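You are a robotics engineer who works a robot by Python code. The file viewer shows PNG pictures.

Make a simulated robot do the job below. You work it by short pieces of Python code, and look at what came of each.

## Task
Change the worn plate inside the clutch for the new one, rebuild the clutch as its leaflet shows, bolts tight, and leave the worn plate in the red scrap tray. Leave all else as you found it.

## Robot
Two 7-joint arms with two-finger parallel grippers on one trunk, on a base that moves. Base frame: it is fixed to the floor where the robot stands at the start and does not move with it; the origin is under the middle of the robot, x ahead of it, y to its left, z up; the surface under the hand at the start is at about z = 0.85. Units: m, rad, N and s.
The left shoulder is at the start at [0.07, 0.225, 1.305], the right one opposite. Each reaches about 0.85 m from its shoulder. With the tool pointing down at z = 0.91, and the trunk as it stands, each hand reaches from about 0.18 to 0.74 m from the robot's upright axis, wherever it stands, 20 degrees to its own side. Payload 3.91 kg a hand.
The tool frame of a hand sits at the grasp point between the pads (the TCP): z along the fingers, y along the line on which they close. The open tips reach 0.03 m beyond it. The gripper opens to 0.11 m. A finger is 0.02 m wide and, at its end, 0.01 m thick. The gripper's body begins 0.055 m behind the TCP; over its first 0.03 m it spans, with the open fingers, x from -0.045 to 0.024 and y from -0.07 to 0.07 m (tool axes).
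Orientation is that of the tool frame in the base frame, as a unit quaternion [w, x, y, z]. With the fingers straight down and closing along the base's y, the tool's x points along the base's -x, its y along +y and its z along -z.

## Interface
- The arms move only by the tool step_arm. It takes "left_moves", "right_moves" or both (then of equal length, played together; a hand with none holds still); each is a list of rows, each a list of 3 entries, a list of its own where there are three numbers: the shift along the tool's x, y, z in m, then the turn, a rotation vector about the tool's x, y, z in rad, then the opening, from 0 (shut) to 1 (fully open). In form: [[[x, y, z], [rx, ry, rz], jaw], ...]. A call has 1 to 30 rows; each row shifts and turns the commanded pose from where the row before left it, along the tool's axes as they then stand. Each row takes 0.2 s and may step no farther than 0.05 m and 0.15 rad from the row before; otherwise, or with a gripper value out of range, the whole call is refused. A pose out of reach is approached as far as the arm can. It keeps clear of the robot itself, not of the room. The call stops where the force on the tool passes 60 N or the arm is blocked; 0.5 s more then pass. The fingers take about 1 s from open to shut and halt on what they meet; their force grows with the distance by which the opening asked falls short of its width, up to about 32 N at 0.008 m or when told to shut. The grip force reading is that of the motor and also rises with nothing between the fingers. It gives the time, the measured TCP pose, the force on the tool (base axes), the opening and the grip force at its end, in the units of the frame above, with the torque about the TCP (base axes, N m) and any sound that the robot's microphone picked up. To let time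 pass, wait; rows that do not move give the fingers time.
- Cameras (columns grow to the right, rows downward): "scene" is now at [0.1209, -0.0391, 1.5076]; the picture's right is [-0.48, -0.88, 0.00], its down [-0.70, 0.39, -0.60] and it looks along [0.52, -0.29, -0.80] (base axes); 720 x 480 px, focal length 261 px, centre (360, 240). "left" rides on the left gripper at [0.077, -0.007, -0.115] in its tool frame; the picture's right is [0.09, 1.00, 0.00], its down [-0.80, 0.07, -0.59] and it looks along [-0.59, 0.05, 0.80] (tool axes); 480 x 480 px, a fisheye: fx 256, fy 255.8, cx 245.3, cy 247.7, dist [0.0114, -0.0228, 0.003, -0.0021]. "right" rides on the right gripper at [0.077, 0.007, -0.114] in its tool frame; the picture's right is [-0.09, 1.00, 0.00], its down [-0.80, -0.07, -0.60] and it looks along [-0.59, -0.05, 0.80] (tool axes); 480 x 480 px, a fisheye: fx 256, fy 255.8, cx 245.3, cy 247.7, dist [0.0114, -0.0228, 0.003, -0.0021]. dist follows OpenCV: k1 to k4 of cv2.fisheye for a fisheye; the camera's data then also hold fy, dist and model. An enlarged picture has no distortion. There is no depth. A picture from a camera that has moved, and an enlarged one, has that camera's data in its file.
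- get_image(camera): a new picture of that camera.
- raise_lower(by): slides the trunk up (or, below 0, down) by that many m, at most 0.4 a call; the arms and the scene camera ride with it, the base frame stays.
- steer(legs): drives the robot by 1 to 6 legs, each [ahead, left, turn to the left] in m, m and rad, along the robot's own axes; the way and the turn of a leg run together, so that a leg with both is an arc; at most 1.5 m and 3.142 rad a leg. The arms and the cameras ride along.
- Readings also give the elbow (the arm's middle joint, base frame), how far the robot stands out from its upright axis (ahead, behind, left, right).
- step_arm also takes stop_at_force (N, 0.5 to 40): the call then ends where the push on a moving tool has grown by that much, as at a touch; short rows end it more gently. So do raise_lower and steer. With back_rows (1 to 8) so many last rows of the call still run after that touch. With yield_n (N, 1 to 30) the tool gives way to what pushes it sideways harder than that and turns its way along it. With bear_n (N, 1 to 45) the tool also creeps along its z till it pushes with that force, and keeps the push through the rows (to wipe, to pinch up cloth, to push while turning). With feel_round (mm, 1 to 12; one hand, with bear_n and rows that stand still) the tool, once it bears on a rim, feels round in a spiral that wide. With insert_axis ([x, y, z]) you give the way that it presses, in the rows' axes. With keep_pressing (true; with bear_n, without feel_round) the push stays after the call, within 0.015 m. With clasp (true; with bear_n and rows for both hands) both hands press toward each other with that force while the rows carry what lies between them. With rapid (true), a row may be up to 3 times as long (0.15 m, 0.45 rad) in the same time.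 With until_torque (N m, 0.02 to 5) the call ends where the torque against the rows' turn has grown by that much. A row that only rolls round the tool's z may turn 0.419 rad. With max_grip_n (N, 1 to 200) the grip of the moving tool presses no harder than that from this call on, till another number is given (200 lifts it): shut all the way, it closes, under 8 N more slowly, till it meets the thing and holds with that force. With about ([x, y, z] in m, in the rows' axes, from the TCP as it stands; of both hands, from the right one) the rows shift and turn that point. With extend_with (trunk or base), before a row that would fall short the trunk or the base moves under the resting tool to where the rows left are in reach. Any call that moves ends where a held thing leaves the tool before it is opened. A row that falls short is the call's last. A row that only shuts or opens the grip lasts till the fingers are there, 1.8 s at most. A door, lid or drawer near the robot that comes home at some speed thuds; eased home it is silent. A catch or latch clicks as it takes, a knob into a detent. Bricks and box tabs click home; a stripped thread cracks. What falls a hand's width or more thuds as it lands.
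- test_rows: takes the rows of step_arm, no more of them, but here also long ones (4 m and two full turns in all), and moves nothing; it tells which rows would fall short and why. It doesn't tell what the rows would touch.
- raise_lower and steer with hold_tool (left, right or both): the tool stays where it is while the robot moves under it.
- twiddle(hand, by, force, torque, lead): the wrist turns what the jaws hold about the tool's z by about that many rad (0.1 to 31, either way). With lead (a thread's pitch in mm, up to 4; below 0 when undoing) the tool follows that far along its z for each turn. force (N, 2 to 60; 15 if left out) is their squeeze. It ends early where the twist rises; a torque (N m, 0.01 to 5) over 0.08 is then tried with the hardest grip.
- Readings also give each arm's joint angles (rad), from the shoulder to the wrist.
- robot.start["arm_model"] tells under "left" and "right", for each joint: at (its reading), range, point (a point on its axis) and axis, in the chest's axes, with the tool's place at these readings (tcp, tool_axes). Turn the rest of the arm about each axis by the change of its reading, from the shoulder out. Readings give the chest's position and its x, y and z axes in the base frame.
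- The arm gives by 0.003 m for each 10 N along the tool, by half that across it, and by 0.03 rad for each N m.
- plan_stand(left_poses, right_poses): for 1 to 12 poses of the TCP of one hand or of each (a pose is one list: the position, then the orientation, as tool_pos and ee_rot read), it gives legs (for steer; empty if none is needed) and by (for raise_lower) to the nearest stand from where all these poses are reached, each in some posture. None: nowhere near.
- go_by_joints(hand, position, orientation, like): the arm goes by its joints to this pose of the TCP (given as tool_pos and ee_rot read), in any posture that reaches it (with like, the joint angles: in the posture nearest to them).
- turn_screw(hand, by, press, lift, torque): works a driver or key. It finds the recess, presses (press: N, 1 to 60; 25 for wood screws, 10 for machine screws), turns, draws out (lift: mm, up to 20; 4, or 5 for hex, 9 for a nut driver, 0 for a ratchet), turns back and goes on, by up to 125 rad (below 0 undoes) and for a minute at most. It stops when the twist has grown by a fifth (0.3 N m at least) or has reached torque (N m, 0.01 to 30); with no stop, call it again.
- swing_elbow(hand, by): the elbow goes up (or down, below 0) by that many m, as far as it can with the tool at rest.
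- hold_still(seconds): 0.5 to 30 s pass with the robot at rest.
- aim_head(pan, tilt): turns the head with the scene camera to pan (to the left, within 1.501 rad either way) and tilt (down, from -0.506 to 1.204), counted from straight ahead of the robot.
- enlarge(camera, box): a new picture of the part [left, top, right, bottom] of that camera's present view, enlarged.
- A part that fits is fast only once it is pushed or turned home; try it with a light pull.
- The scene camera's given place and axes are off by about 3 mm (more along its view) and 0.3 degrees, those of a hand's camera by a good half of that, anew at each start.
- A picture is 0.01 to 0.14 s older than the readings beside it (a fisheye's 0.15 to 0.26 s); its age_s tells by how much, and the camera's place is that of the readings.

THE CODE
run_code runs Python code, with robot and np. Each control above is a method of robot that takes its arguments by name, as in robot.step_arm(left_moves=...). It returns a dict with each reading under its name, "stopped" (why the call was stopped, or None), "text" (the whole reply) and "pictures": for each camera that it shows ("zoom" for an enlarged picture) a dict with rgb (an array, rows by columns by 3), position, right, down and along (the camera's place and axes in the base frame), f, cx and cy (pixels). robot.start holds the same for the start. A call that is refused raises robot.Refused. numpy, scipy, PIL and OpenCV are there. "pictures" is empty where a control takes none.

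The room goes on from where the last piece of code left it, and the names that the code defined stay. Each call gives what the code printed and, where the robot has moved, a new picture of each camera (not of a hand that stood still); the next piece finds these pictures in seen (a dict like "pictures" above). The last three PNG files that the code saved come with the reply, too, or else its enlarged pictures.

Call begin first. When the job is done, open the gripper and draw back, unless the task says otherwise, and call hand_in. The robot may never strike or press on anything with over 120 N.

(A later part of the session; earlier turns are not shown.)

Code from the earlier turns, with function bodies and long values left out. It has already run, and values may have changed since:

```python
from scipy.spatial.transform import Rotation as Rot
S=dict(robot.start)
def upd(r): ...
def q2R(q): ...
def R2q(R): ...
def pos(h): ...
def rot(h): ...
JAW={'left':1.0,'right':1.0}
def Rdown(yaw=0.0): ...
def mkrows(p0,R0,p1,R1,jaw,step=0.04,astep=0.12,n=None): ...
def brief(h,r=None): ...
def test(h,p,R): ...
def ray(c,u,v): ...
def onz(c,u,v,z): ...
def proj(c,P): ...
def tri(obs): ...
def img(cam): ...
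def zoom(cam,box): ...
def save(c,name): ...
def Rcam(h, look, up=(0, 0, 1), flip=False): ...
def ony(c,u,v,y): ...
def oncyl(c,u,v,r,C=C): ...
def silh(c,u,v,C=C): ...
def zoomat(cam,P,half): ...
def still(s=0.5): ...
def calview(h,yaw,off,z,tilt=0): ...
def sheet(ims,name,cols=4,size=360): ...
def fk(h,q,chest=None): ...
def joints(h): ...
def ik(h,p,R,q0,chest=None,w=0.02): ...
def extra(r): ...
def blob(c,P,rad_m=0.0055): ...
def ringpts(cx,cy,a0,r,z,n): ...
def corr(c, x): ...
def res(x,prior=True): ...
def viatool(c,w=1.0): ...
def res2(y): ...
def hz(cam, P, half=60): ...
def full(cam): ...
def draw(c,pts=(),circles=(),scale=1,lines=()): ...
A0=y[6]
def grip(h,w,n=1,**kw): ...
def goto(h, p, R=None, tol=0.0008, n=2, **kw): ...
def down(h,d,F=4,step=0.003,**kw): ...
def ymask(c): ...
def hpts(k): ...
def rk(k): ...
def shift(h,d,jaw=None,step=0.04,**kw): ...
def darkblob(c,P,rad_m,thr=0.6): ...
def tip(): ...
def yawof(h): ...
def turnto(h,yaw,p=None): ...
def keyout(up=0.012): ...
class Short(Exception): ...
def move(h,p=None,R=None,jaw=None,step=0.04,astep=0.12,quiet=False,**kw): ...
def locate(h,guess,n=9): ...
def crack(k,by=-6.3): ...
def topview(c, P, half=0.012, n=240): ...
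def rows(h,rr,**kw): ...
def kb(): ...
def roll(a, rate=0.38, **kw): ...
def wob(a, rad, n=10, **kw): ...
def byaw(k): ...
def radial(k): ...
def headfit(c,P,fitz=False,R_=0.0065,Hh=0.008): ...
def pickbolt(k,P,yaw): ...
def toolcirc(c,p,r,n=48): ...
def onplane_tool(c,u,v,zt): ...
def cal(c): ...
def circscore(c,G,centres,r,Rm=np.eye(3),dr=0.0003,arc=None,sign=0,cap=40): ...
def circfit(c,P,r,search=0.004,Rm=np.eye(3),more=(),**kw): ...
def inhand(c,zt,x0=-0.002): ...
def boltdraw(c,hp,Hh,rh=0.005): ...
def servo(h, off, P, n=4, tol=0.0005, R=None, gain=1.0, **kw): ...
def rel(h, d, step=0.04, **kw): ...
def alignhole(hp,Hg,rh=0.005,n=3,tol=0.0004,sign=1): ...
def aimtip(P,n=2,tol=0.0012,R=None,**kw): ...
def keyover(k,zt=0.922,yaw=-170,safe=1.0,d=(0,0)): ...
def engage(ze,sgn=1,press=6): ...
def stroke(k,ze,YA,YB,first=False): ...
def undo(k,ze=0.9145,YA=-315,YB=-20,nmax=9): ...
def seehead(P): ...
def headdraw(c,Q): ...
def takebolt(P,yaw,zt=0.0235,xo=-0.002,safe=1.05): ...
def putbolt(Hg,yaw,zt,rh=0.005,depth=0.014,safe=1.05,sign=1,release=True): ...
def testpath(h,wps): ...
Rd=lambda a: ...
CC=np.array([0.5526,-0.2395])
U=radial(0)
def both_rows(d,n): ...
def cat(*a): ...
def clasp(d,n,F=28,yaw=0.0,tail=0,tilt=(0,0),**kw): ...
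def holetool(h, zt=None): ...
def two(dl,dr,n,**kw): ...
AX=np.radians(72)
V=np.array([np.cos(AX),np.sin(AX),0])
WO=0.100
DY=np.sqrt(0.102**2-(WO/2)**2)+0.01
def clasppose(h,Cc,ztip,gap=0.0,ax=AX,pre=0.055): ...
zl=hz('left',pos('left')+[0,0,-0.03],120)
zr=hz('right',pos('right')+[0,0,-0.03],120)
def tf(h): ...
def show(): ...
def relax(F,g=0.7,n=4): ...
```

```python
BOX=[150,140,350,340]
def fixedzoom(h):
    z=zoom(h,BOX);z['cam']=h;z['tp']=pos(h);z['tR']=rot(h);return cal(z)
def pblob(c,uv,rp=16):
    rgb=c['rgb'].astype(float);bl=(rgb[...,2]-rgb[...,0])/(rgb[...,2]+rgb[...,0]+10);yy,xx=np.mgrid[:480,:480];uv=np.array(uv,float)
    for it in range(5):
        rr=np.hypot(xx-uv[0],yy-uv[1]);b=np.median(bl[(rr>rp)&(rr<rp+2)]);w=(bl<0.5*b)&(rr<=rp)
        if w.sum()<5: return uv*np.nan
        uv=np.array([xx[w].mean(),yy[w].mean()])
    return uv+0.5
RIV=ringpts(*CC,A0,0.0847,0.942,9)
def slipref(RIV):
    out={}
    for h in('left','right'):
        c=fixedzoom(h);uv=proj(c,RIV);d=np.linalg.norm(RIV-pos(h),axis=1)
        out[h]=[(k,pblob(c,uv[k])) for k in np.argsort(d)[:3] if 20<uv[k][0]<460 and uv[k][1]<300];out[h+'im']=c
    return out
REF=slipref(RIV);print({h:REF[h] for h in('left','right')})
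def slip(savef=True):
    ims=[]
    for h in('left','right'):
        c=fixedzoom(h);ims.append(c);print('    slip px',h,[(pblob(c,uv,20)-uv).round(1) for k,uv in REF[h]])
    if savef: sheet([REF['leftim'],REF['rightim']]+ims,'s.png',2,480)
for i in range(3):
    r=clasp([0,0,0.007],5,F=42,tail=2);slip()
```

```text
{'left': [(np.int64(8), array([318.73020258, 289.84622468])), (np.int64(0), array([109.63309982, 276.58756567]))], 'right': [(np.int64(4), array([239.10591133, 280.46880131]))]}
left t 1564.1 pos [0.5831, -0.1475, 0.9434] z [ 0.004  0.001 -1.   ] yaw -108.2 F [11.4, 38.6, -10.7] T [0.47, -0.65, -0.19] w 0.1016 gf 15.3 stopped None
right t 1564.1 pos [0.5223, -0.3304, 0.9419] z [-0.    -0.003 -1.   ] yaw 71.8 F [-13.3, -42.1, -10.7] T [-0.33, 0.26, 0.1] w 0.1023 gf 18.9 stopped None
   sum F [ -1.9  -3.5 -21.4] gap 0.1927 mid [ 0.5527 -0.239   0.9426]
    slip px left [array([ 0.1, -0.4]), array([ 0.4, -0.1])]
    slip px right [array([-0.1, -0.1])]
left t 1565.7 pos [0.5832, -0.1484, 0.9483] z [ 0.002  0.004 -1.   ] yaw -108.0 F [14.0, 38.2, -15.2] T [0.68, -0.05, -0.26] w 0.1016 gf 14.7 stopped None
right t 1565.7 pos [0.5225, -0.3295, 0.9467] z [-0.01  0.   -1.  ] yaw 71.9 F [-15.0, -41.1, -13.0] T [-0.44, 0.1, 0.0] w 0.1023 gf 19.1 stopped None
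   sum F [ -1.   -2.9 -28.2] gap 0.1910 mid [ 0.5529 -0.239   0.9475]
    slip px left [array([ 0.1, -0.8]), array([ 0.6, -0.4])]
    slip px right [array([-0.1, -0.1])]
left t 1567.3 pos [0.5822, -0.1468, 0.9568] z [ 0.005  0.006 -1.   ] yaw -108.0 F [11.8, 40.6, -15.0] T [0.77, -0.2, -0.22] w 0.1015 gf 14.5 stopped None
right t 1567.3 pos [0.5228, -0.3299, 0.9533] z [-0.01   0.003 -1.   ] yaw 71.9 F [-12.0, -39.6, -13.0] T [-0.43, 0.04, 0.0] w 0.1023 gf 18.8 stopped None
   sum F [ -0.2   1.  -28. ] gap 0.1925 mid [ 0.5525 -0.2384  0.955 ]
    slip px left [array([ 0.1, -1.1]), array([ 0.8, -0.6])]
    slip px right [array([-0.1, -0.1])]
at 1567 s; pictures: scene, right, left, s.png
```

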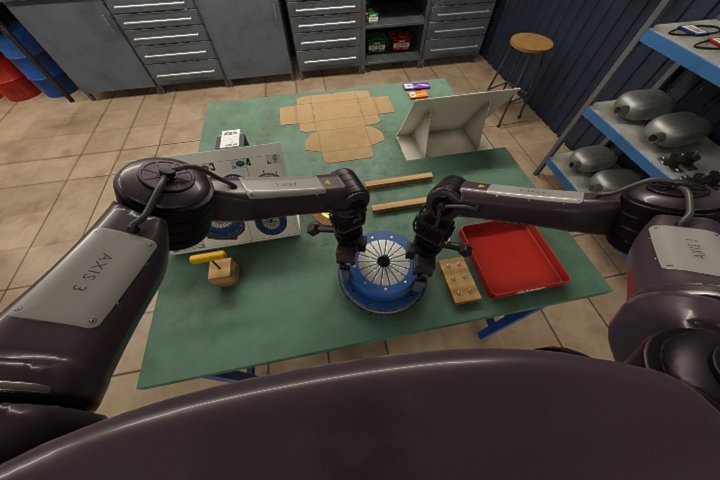

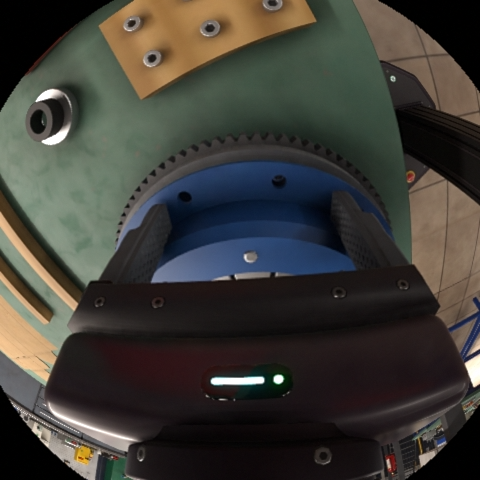

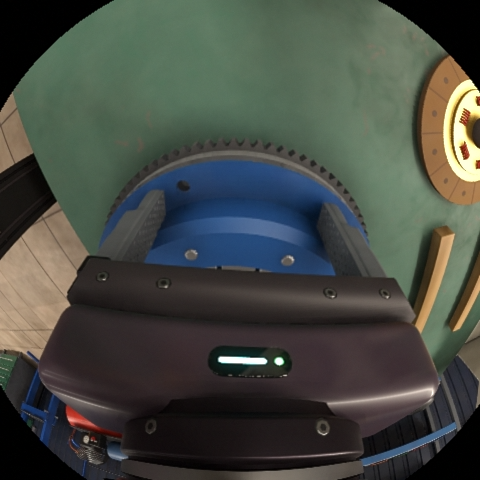

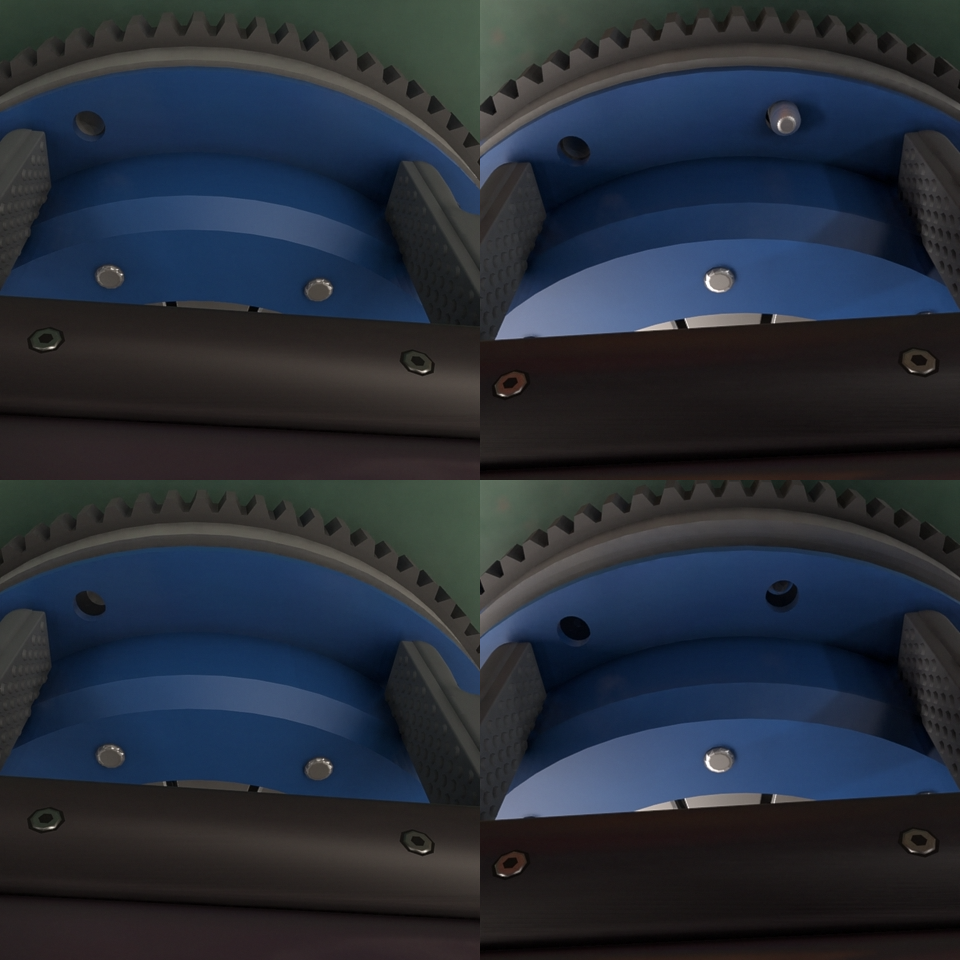

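```python
REF0=REF
r=clasp([0,0,0.04],12,F=42,tail=1);slip(False)
r=clasp([0,0,0.055],14,F=42,tail=2);slip()
zc=hz('scene',[0.552,-0.24,0.98],70)
```

```text
left t 1570.1 pos [0.5814, -0.1461, 0.9953] z [ 0.004  0.005 -1.   ] yaw -107.8 F [12.7, 40.3, -14.2] T [0.66, -0.12, -0.08] w 0.1015 gf 15.4 stopped None
right t 1570.1 pos [0.5219, -0.3297, 0.9928] z [-0.009 -0.001 -1.   ] yaw 71.9 F [-12.3, -40.9, -13.5] T [-0.55, 0.11, 0.07] w 0.1023 gf 19.1 stopped None
   sum F [  0.4  -0.6 -27.7] gap 0.1930 mid [ 0.5516 -0.2379  0.994 ]
    slip px left [array([ 0.1, -1.1]), array([ 0.7, -0.6])]
    slip px right [array([-0.1, -0.1])]
left t 1573.6 pos [0.5821, -0.1462, 1.05] z [ 0.002  0.004 -1.   ] yaw -107.8 F [13.5, 39.4, -14.6] T [0.69, -0.2, -0.06] w 0.1015 gf 14.3 stopped None
right t 1573.6 pos [0.5232, -0.3292, 1.0481] z [-0.008  0.001 -1.   ] yaw 71.9 F [-12.2, -38.9, -14.2] T [-0.64, 0.16, 0.12] w 0.1023 gf 18.7 stopped None
   sum F [  1.3   0.5 -28.8] gap 0.1923 mid [ 0.5526 -0.2377  1.049 ]
    slip px left [array([ 0.1, -1.1]), array([ 0.7, -0.6])]
    slip px right [array([-0.1, -0.1])]
at 1574 s; pictures: scene, right, left, s.png
```

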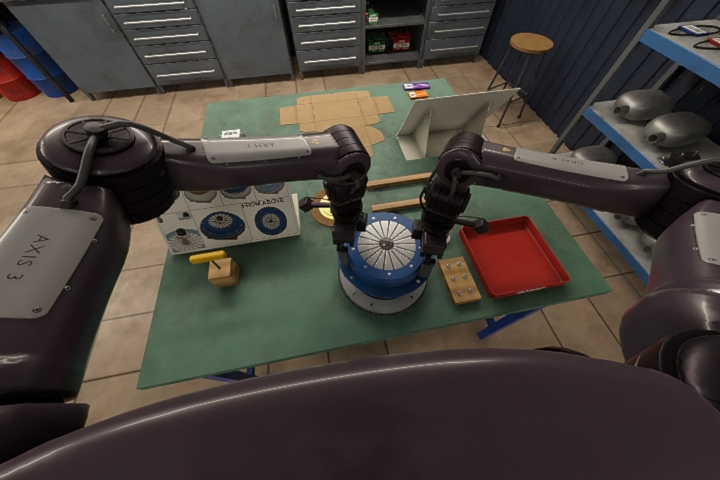

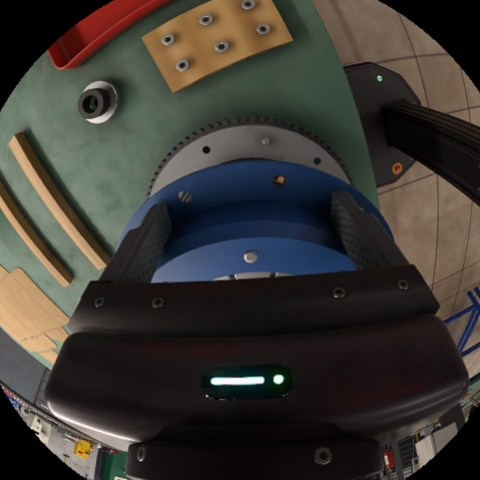

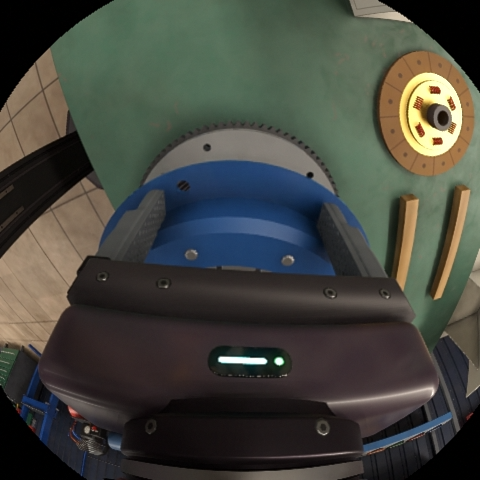

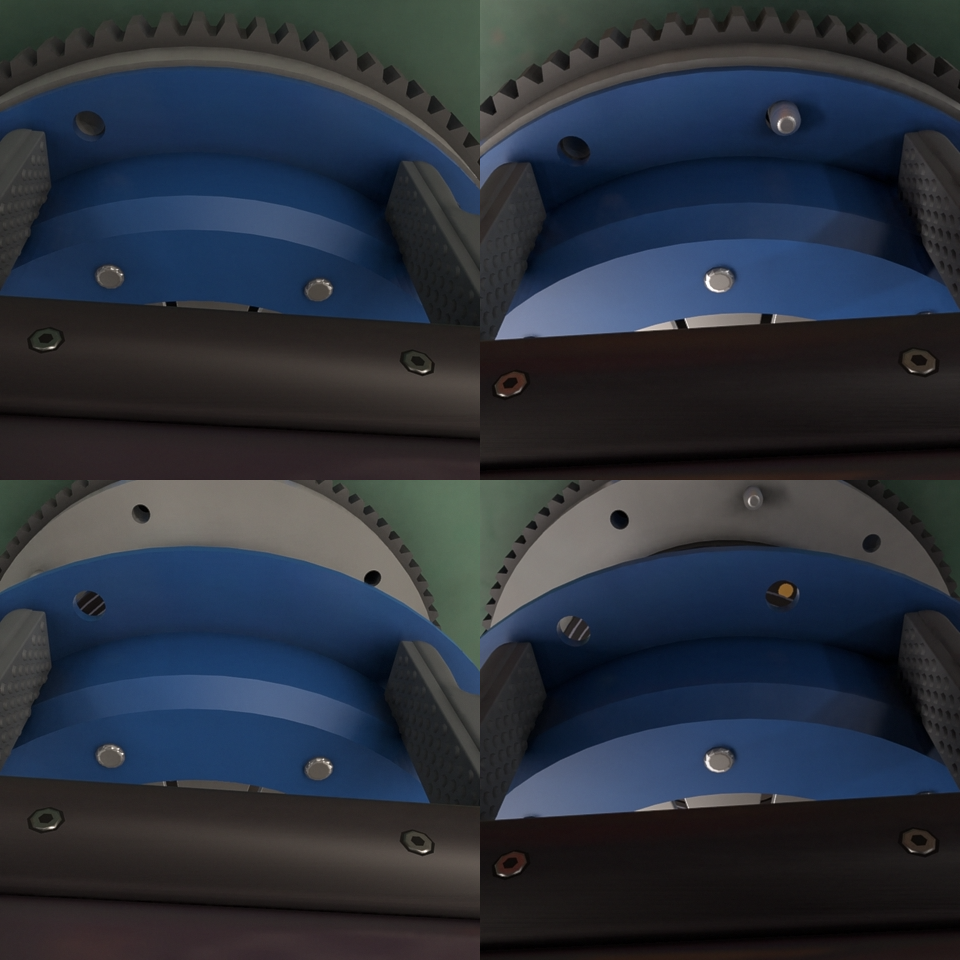

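```python
for i in range(3):
    r=clasp([-0.04/3,0.095,0],16,F=42,tail=1);slip(i==2);show()
    if r['stopped'] or 'out of reach' in r['text']: break
```

```text
left t 1577.3 pos [0.5701, -0.0494, 1.0462] z [-0.007 -0.015 -1.   ] yaw -107.8 F [14.6, 42.1, -10.0] T [0.32, -0.11, -0.04] w 0.1015 gf 14.4 stopped None
right t 1577.3 pos [0.5103, -0.2329, 1.0505] z [-0.014 -0.018 -1.   ] yaw 72.2 F [-14.0, -41.9, -18.9] T [-1.35, 0.42, 0.06] w 0.1024 gf 18.1 stopped None
   sum F [  0.6   0.2 -28.9] gap 0.1930 mid [ 0.5402 -0.1412  1.0484]
    slip px left [array([ 0.2, -1.1]), array([ 0.7, -0.8])]
    slip px right [array([-0.3,  0.1])]
    left Ftool [44.7  1.   9.3] Ttool [-0.01  0.34  0.04] w 0.1015 gf 14.4 pos [0.5701, -0.0494, 1.0462] z [-0.007 -0.015 -1.   ]
    right Ftool [43.8  0.3 19.8] Ttool [ 0.01  1.41 -0.05] w 0.1024 gf 18.1 pos [0.5103, -0.2329, 1.0505] z [-0.014 -0.018 -1.   ]
    sumF [  0.6   0.2 -28.9] t 1577.3
left t 1581.0 pos [0.5569, 0.0486, 1.0428] z [-0.007 -0.018 -1.   ] yaw -107.7 F [14.9, 42.0, -11.6] T [0.36, -0.08, 0.02] w 0.1015 gf 14.8 stopped None
right t 1581.0 pos [0.4988, -0.1356, 1.0579] z [-0.01  -0.007 -1.   ] yaw 72.0 F [-13.5, -40.4, -16.7] T [-1.39, 0.43, 0.06] w 0.1016 gf 16.9 stopped None
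   sum F [  1.4   1.6 -28.3] gap 0.1937 mid [ 0.5278 -0.0435  1.0503]
    slip px left [array([ 0.6, -1.3]), array([ 0.5, -0.9])]
    slip px right [array([-0.4,  4.2])]
    left Ftool [44.8  1.4 10.8] Ttool [ 0.03  0.37 -0.02] w 0.1015 gf 14.8 pos [0.5569, 0.0486, 1.0428] z [-0.007 -0.018 -1.   ]
    right Ftool [42.4  0.3 17.1] Ttool [ 0.02  1.46 -0.05] w 0.1016 gf 16.9 pos [0.4988, -0.1356, 1.0579] z [-0.01  -0.007 -1.   ]
    sumF [  1.4   1.6 -28.3] t 1581.0
left t 1584.9 pos [0.5455, 0.1419, 1.0381] z [-0.007 -0.02  -1.   ] yaw -107.8 F [12.9, 40.3, -13.1] T [0.39, -0.17, 0.0] w 0.1014 gf 13.8 stopped None
right t 1584.9 pos [0.4855, -0.0408, 1.0627] z [-0.006 -0.005 -1.   ] yaw 71.9 F [-12.1, -40.9, -13.3] T [-1.38, 0.43, -0.12] w 0.1012 gf 16.0 stopped None
   sum F [  0.8  -0.6 -26.4] gap 0.1939 mid [0.5155 0.0506 1.0504]
    slip px left [array([ 1.1, -1.6]), array([ 0.2, -1.3])]
    slip px right [array([-0.5,  6.1])]
    left Ftool [42.6 -0.  12.2] Ttool [-0.04  0.42  0.  ] w 0.1014 gf 13.8 pos [0.5455, 0.1419, 1.0381] z [-0.007 -0.02  -1.   ]
    right Ftool [42.5 -1.3 13.6] Ttool [0.02 1.44 0.13] w 0.1012 gf 16.0 pos [0.4855, -0.0408, 1.0627] z [-0.006 -0.005 -1.   ]
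    sumF [  0.8  -0.6 -26.4] t 1584.9
at 1585 s; pictures: scene, right, left, s.png
```

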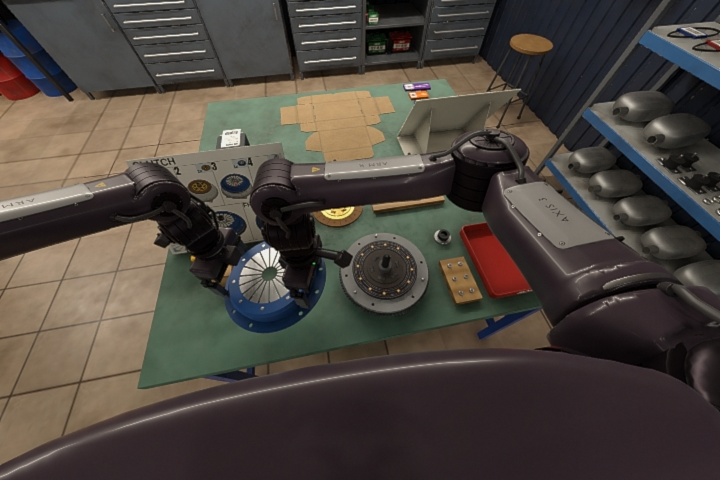

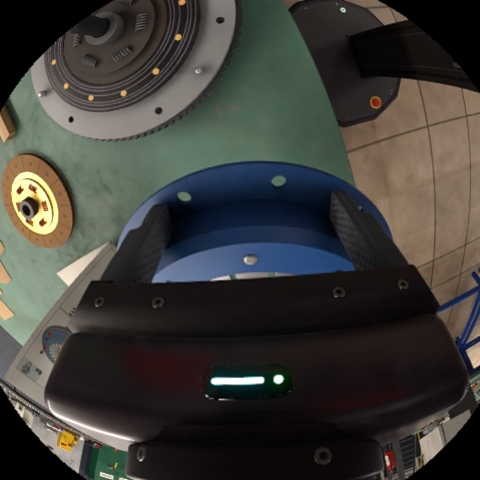

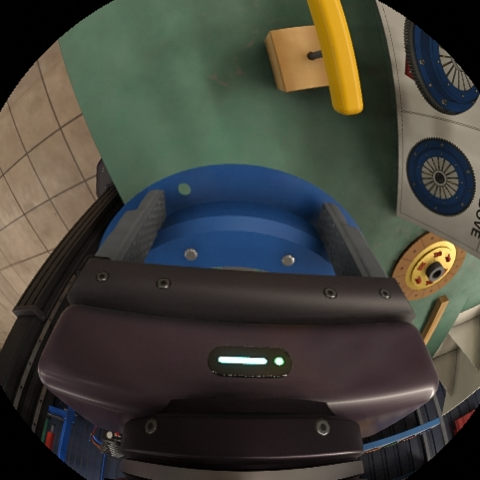

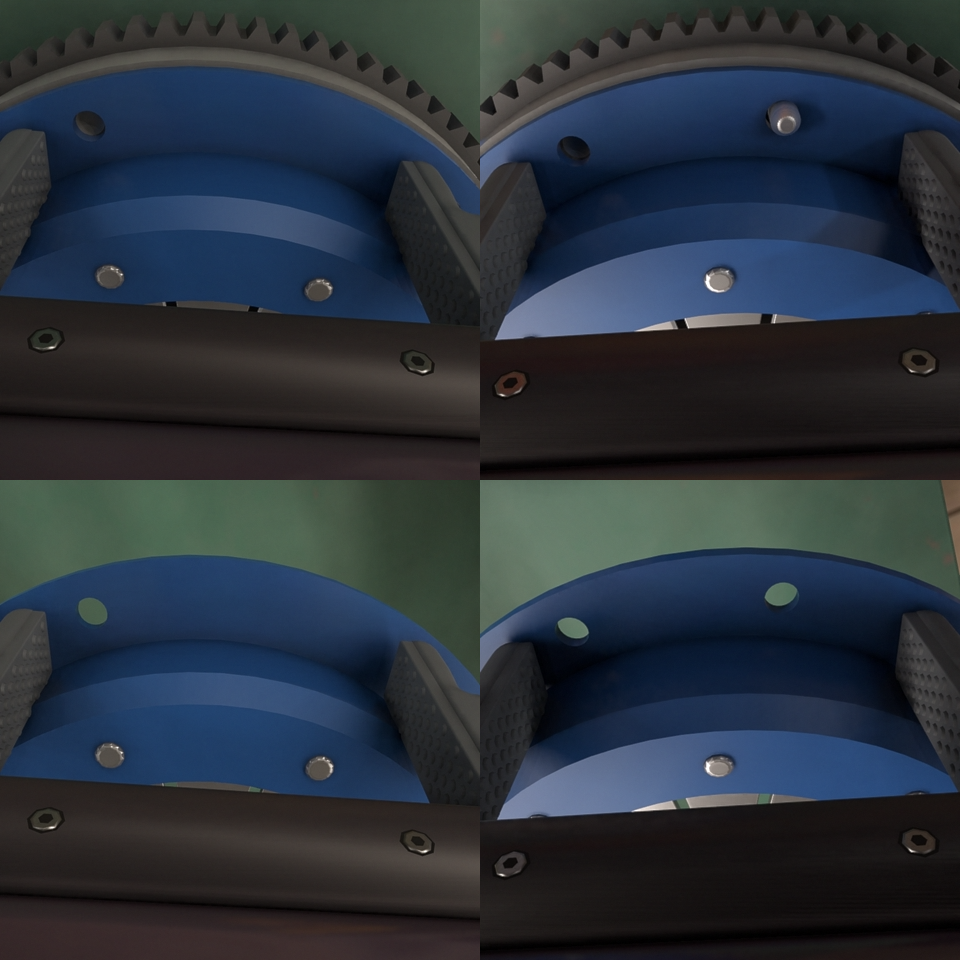

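```python
def Rcmd(h):
    R=rot(h);a=np.arctan2(-R[0,1],R[1,1]);return Rdown(a)@Rot.from_euler('y',-0.055).as_matrix()
def cmove(dl,dr=None,n=5,F=42,tail=1,quiet=False,**kw):
    if dr is None: dr=dl
    kwargs={h+'_moves':[[[float(v) for v in Rcmd(h).T@np.array(d,float)/n],[0,0,0],JAW[h]]]*n+[[[0,0,0],[0,0,0],JAW[h]]]*tail for h,d in(('left',dl),('right',dr))}
    r=upd(robot.step_arm(**kwargs,bear_n=F,clasp=True,**kw));extra(r)
    if not quiet: show()
    if r['stopped'] or 'out of reach' in r['text']: print('STOP',r['stopped'])
    return r
r=cmove([0,0,0.0115],[0,0,-0.0115],10,tail=2);slip()
print('mid',(pos('left')+pos('right'))/2)
```

```text
left Ftool [41.3  1.1 14.5] Ttool [-0.02  0.84 -0.1 ] w 0.101 gf 14.2 pos [0.5443, 0.1386, 1.049] z [ 0.    -0.007 -1.   ]
    right Ftool [41.3  0.6 14.8] Ttool [0.01 0.78 0.02] w 0.1009 gf 14.5 pos [0.4859, -0.0434, 1.0511] z [-0.005 -0.011 -1.   ]
    sumF [  0.3  -0.4 -29.1] t 1587.4
    slip px left [array([-0.2, -1.8]), array([ 0.7, -1.3])]
    slip px right [array([-1.9, -5.7])]
mid [0.5151  0.0476  1.05005]
at 1587 s; pictures: scene, right, left, s.png
```

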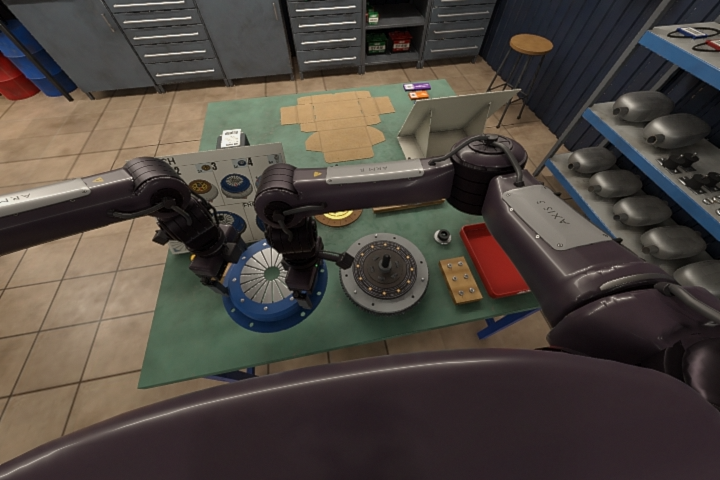

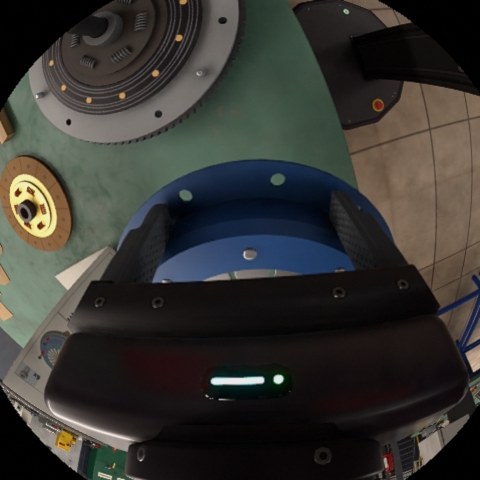

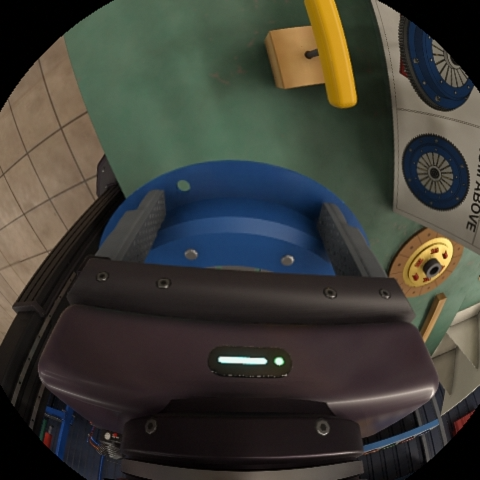

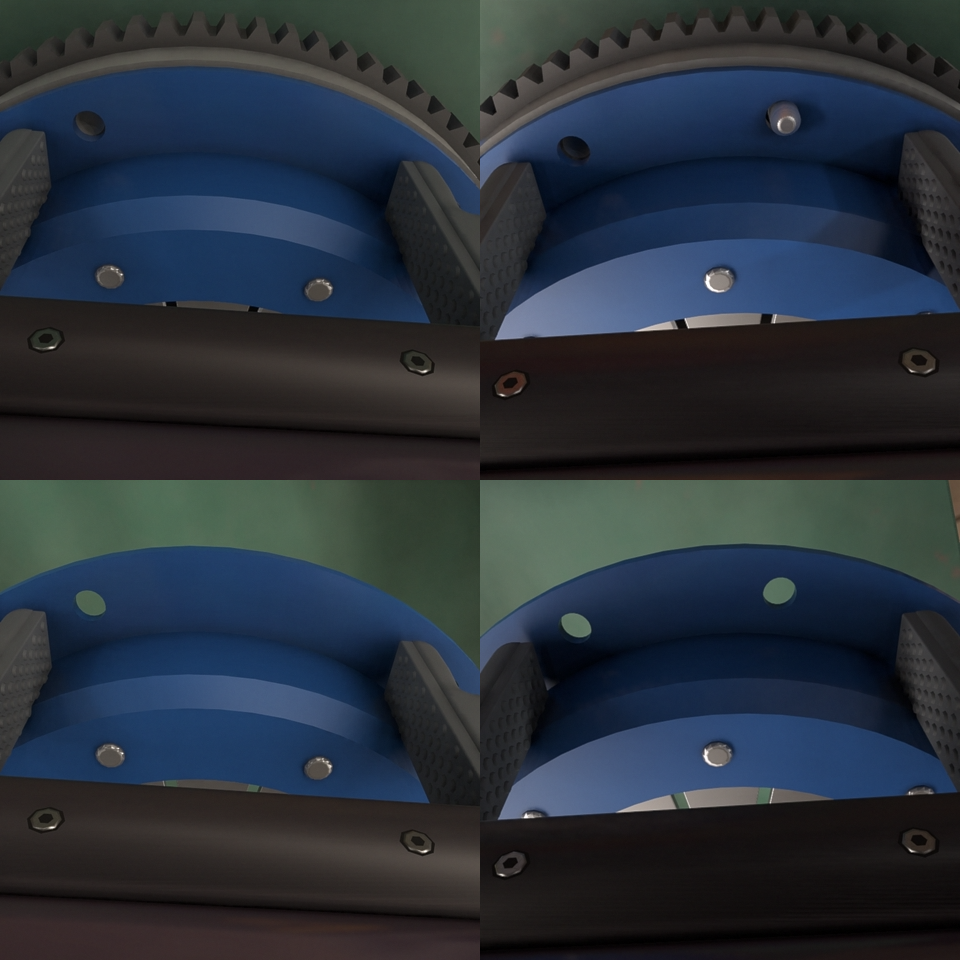

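```python
r=cmove([-0.002,-0.002,-0.065],n=14);slip(False)
r=cmove([0,0,-0.07],n=16);slip(False)
zc=hz('scene',[0.52,0.05,0.90],90)
```

```text
left Ftool [42.5 -0.  14.4] Ttool [-0.11  0.78 -0.09] w 0.101 gf 14.5 pos [0.5428, 0.1388, 0.9845] z [ 0.001 -0.004 -1.   ]
    right Ftool [41.8 -0.1 13.7] Ttool [-0.07  0.67  0.05] w 0.1009 gf 14.6 pos [0.4851, -0.0448, 0.9865] z [-0.005 -0.011 -1.   ]
    sumF [  0.    0.5 -27.8] t 1590.6
    slip px left [array([-0.3, -1.8]), array([ 0.7, -1.4])]
    slip px right [array([-2. , -6.1])]
    left Ftool [43.1  1.6 15.2] Ttool [-0.1   0.84 -0.22] w 0.101 gf 14.4 pos [0.542, 0.1389, 0.9153] z [ 0.001 -0.002 -1.   ]
    right Ftool [41.6  1.6 12.6] Ttool [-0.07  0.65  0.06] w 0.1009 gf 14.3 pos [0.4827, -0.0452, 0.9151] z [-0.001 -0.006 -1.   ]
    sumF [  0.4   1.3 -27.6] t 1594.3
    slip px left [array([-0.3, -1.8]), array([ 0.7, -1.5])]
    slip px right [array([-2. , -6.2])]
at 1594 s; pictures: scene, right, left, 1136_zoom.png, 1137_zoom.png, 1139_zoom.png
```

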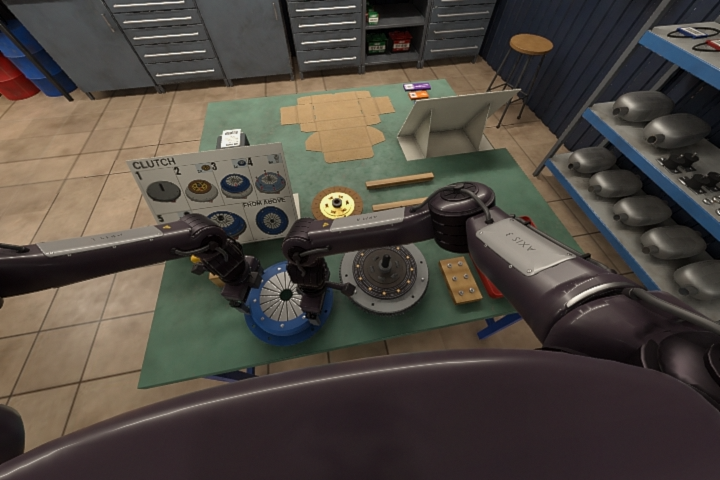

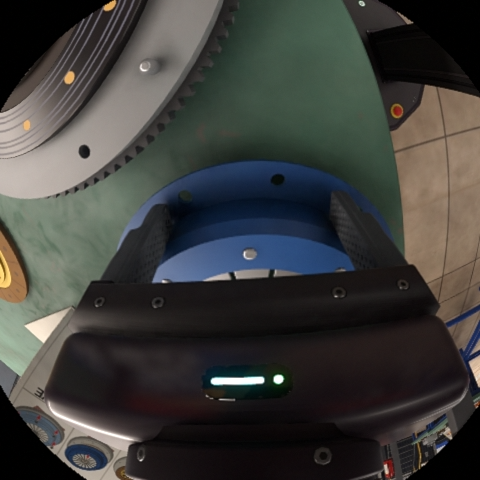

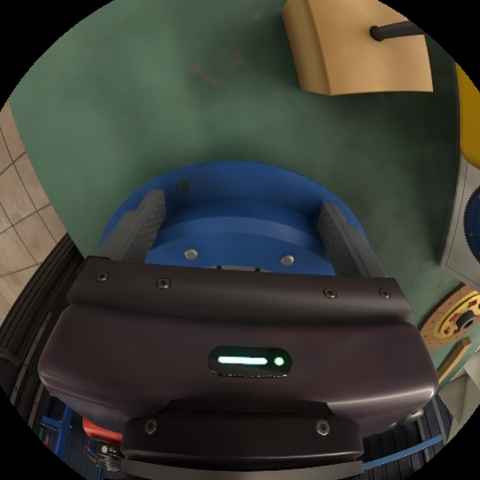

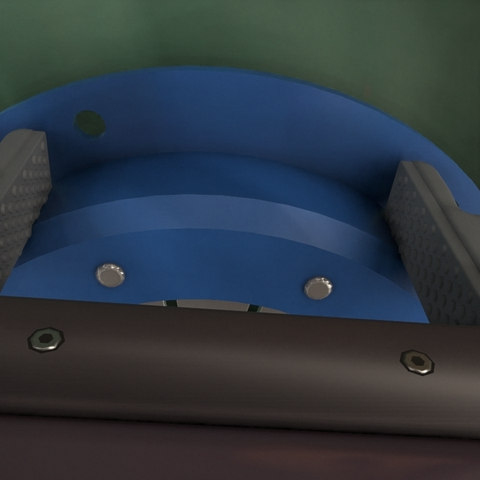

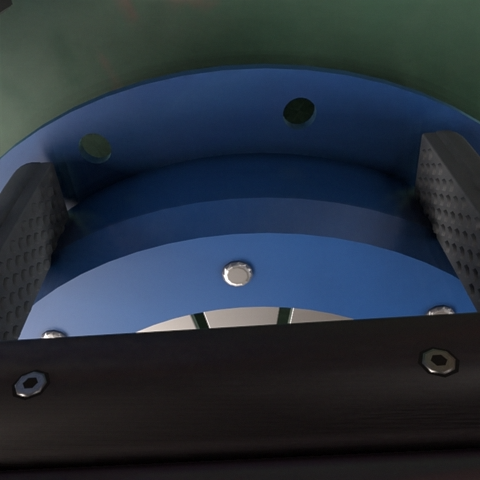

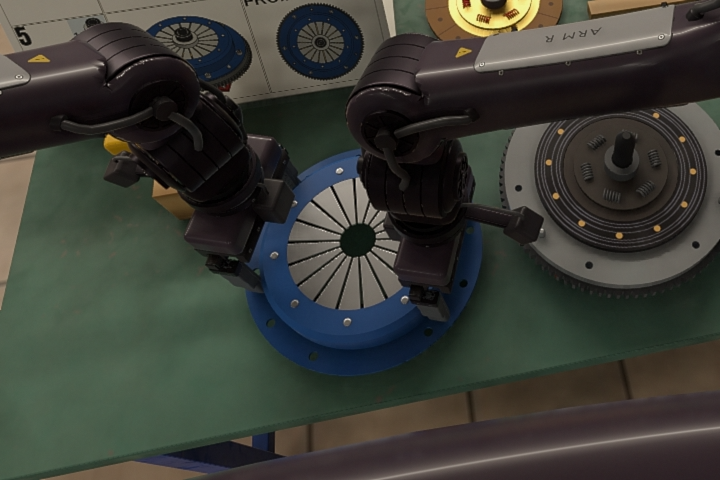

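```python
def sumFz(): return S['left_force'][2]+S['right_force'][2]
r=cmove([0,0,-0.017],n=8)
for i in range(8):
    r=cmove([0,0,-0.004],n=3,tail=1,quiet=True);print(pos('left')[2],pos('right')[2],S['left_force'][2],S['right_force'][2])
    if sumFz()>-3: break
show()
COV=(pos('left')+pos('right'))/2;print(COV)
assert sumFz()>-8
JAW['left']=JAW['right']=0.102/0.11
r=cmove([0,0,0],n=6,F=4,tail=0)
two(V*0.012,-V*0.012,4);brief('left');brief('right')
two([0,0,0.12],[0,0,0.12],6)
```

```text
left Ftool [43.4  2.2 14.8] Ttool [-0.03  0.83 -0.15] w 0.101 gf 14.3 pos [0.5426, 0.1385, 0.8975] z [ 0.  0. -1.]
    right Ftool [41.7  1.1 13.2] Ttool [-0.05  0.61  0.05] w 0.1009 gf 15.1 pos [0.4839, -0.0442, 0.8977] z [ 0.    -0.007 -1.   ]
    sumF [  1.5   1.2 -27.7] t 1596.3
0.8938 0.8944 -15.7 -13.8
0.8905 0.8918 -15.0 -12.9
0.8893 0.8892 -9.4 -9.2
0.8893 0.8892 0.6 1.8
    left Ftool [43.4 -2.1 -0.6] Ttool [-0.41  0.86 -0.18] w 0.1009 gf 14.1 pos [0.5422, 0.1383, 0.8893] z [ 0.004 -0.002 -1.   ]
    right Ftool [42.9 -1.5 -1.6] Ttool [-0.38  0.63 -0.02] w 0.1009 gf 15.1 pos [0.4837, -0.0452, 0.8892] z [ 0.002 -0.006 -1.   ]
    sumF [-0.5  0.6  2.4] t 1600.3
[0.51295 0.04655 0.88925]
    left Ftool [6.7 0.2 1.6] Ttool [0.05 0.21 0.07] w 0.1037 gf 5.0 pos [0.5445, 0.1376, 0.8881] z [-0.009 -0.049 -0.999]
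    right Ftool [ 3.2 -2.7  1.7] Ttool [-0.    0.12  0.23] w 0.1024 gf 1.6 pos [0.4821, -0.0476, 0.8943] z [ 0.02   0.037 -0.999]
    sumF [ 3.9  2.4 -3.7] t 1601.8
left t 1603.5 pos [0.5484, 0.1443, 0.8894] z [-0.014 -0.059 -0.998] yaw -108.9 F [-0.8, 1.0, -0.3] T [0.0, 0.0, -0.02] w 0.1019 gf 0.1 stopped None
right t 1603.5 pos [0.4776, -0.0569, 0.8939] z [ 0.02   0.044 -0.999] yaw 72.2 F [0.2, -0.1, 0.7] T [0.01, 0.03, 0.0] w 0.1021 gf 0.1 stopped None
at 1605 s; pictures: scene, right, left
```

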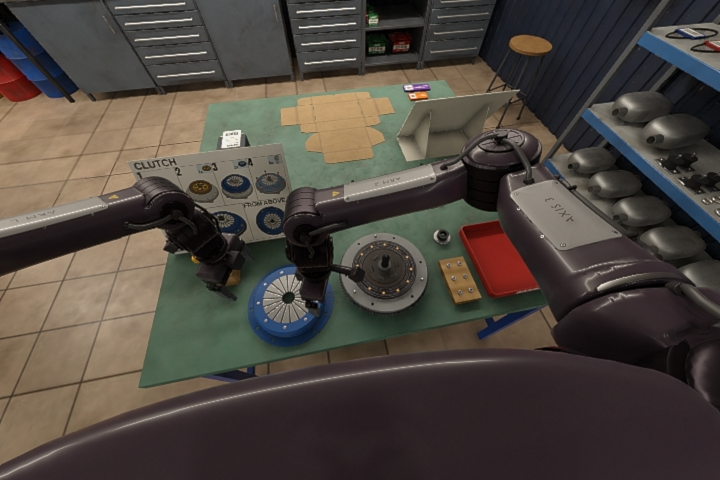

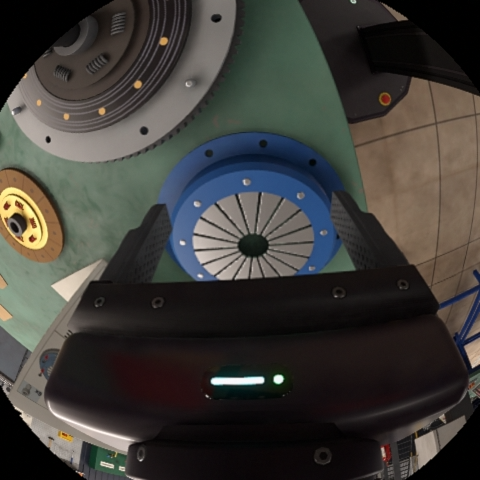

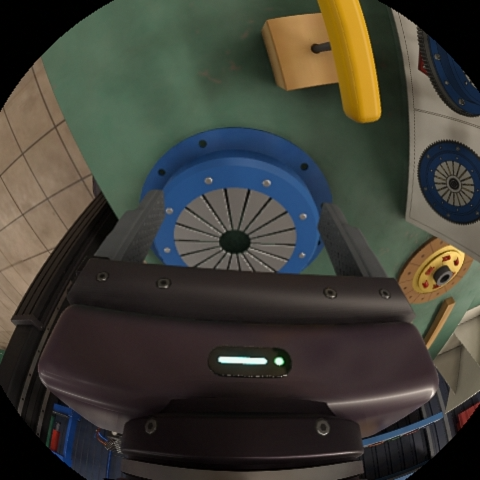

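```python
rel('left',[0,0,0.06]);rel('right',[0,0,0.06])
r=move('left',[0.55,0.12,1.10],Rd(-90))
vw=[]
for yaw,p in((90,[*CC,1.06]),(10,[CC[0]+0.02,CC[1],1.06]),(170,[CC[0]-0.02,CC[1],1.06])):
    turnto('right',yaw,np.array(p));still();vw.append(hz('right',[*CC,0.92],60))
zw=hz('right',[*CC,0.91],120)
sheet([draw(c,[],[([*CC,0.935],0.0185),([*CC,0.917],0.0185)]) for c in vw]+[zw],'s.png',2,640)
```

```text
left t 1607.7 pos [0.5511, 0.1203, 1.0982] z [ 0.003 -0.003 -1.   ] yaw -89.7 F [0.4, -0.2, -0.1] T [-0.02, 0.0, -0.02] w 0.1019 gf 0.0 stopped None
at 1618 s; pictures: scene, right, left, s.png
```

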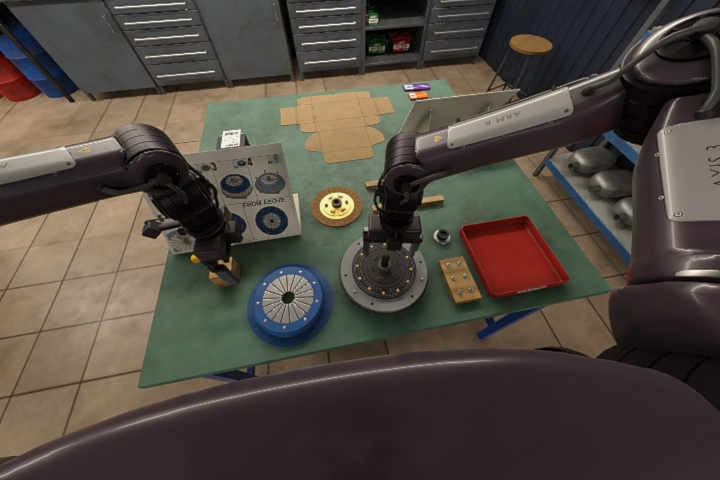

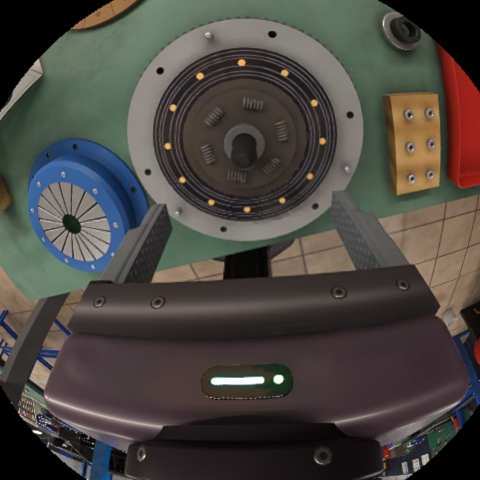

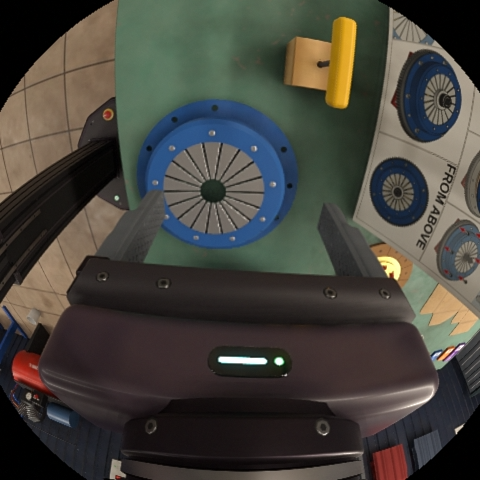

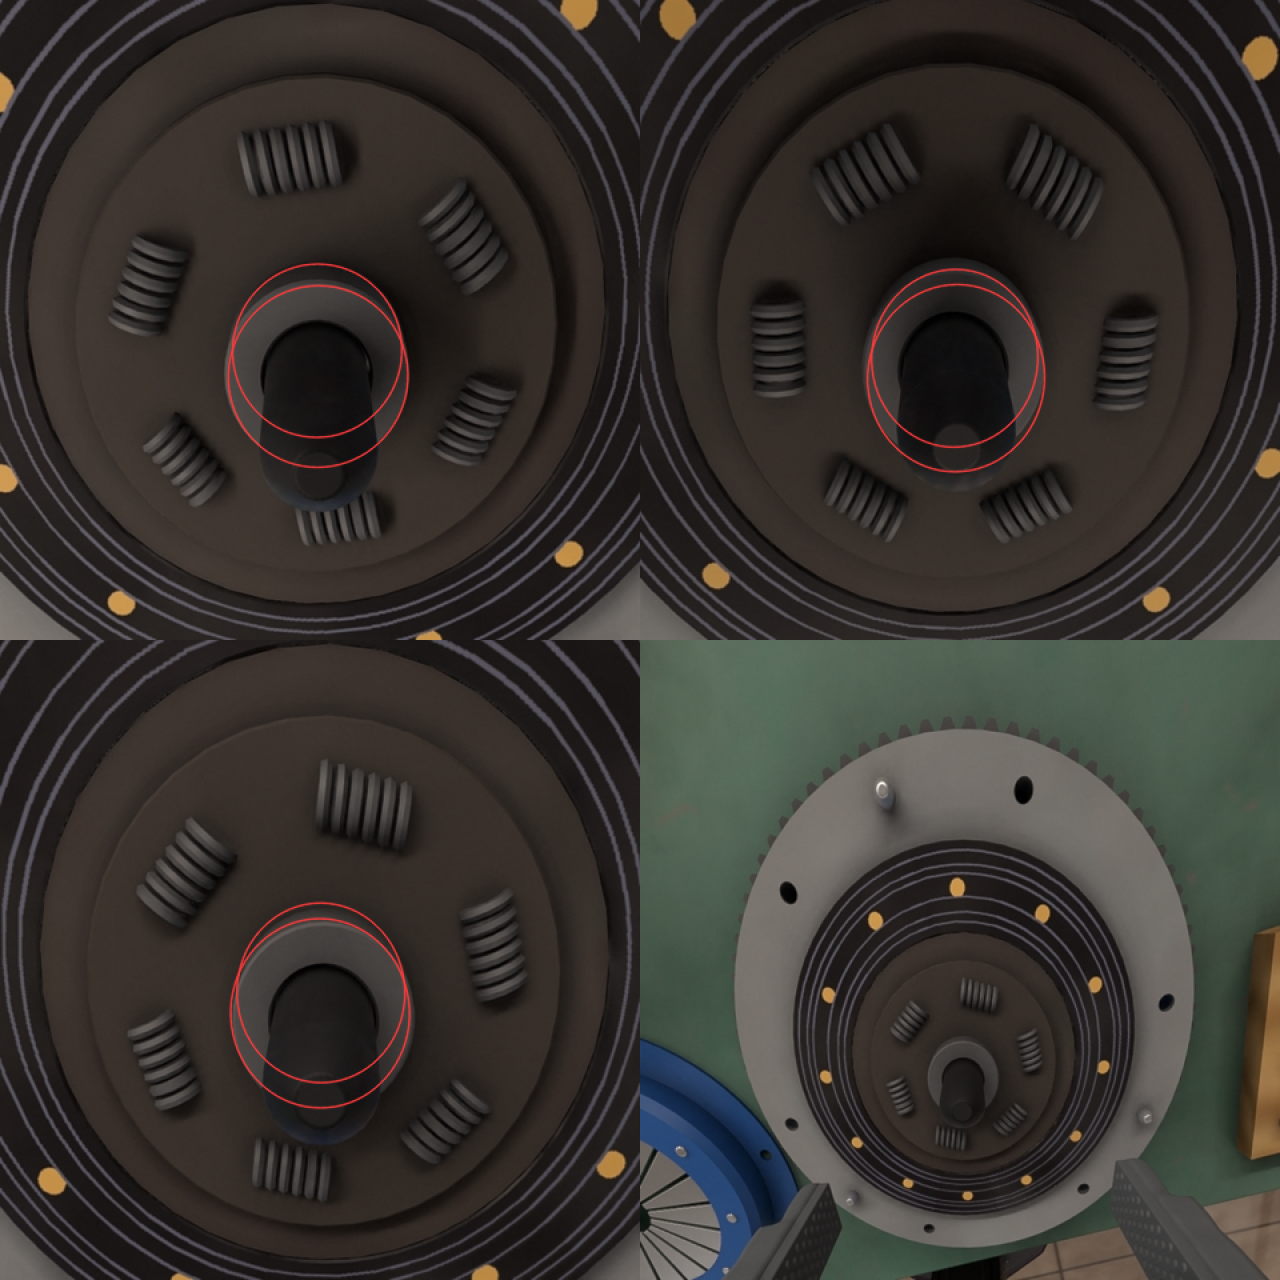

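```python
JAW['right']=0.052/0.11
turnto('right',100,np.array([*CC,1.03]))
r=move('right',[*CC,0.975],Rd(100),step=0.006,stop_at_force=4);still()
c=hz('right',[*CC,0.935],50);a0=np.arctan2(c['tR'][1,0],c['tR'][0,0])
Q,sc=circfit(c,[*CC,0.935],0.0115,0.004,sign=1,arc=a0+np.linspace(-1.4,1.4,40));e=Q-(pos('right')+rot('right')@[0,0,0.04]);print(Q,sc,e)
i1=draw(c,[],[(Q,0.0115),(Q,0.019)])
if np.linalg.norm(e[:2])<0.003: rel('right',[e[0],e[1],0])
r=rel('right',[0,0,-0.034],step=0.002,stop_at_force=3);brief('right')
rel('right',[0,0,0.002])
grip('right',0.0,max_grip_n=200);still();brief('right');GW=pos('right').copy()
r=rel('right',[0,0,0.012],step=0.003,stop_at_force=20);still();brief('right')
sheet([i1,hz('right',[*CC,0.94],70)],'s.png',2,600)
```

```text
right t 1623.3 pos [0.5529, -0.2412, 0.974] z [ 0.001  0.002 -1.   ] yaw 100.4 F [0.1, 0.1, -0.1] T [0.03, 0.02, 0.03] w 0.0524 gf 0.0 stopped None
[ 0.55287083 -0.24095833  0.935     ] 29.761951 [ 1.96038764e-05 -3.19808682e-04  8.99919954e-04]
   >> stopped in row 14 (right hand): the force on the tool changed by as much as was asked; the commanded pose now lies on the row's line, as far along as the tool got
right t 1627.3 pos [0.5526, -0.2424, 0.951] z [ 0.001  0.002 -1.   ] yaw 100.4 F [0.3, 0.6, 0.5] T [-0.02, 0.01, 0.01] w 0.0524 gf 0.0 stopped stopped in row 14 (right hand): the force on the tool changed by as much as was asked; the commanded pose now lies on the row's line, as far along as the tool got
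right t 1629.5 pos [0.5528, -0.2401, 0.9543] z [-0.002  0.001 -1.   ] yaw 100.4 F [0.1, 0.5, 2.1] T [0.01, -0.05, 0.03] w 0.0368 gf 32.2 stopped None
right t 1631.3 pos [0.5528, -0.2415, 0.9658] z [ 0. -0. -1.] yaw 100.4 F [-0.1, 0.4, -7.5] T [-0.01, 0.0, -0.01] w 0.0368 gf 32.0 stopped None
at 1631 s; pictures: scene, right, s.png
```

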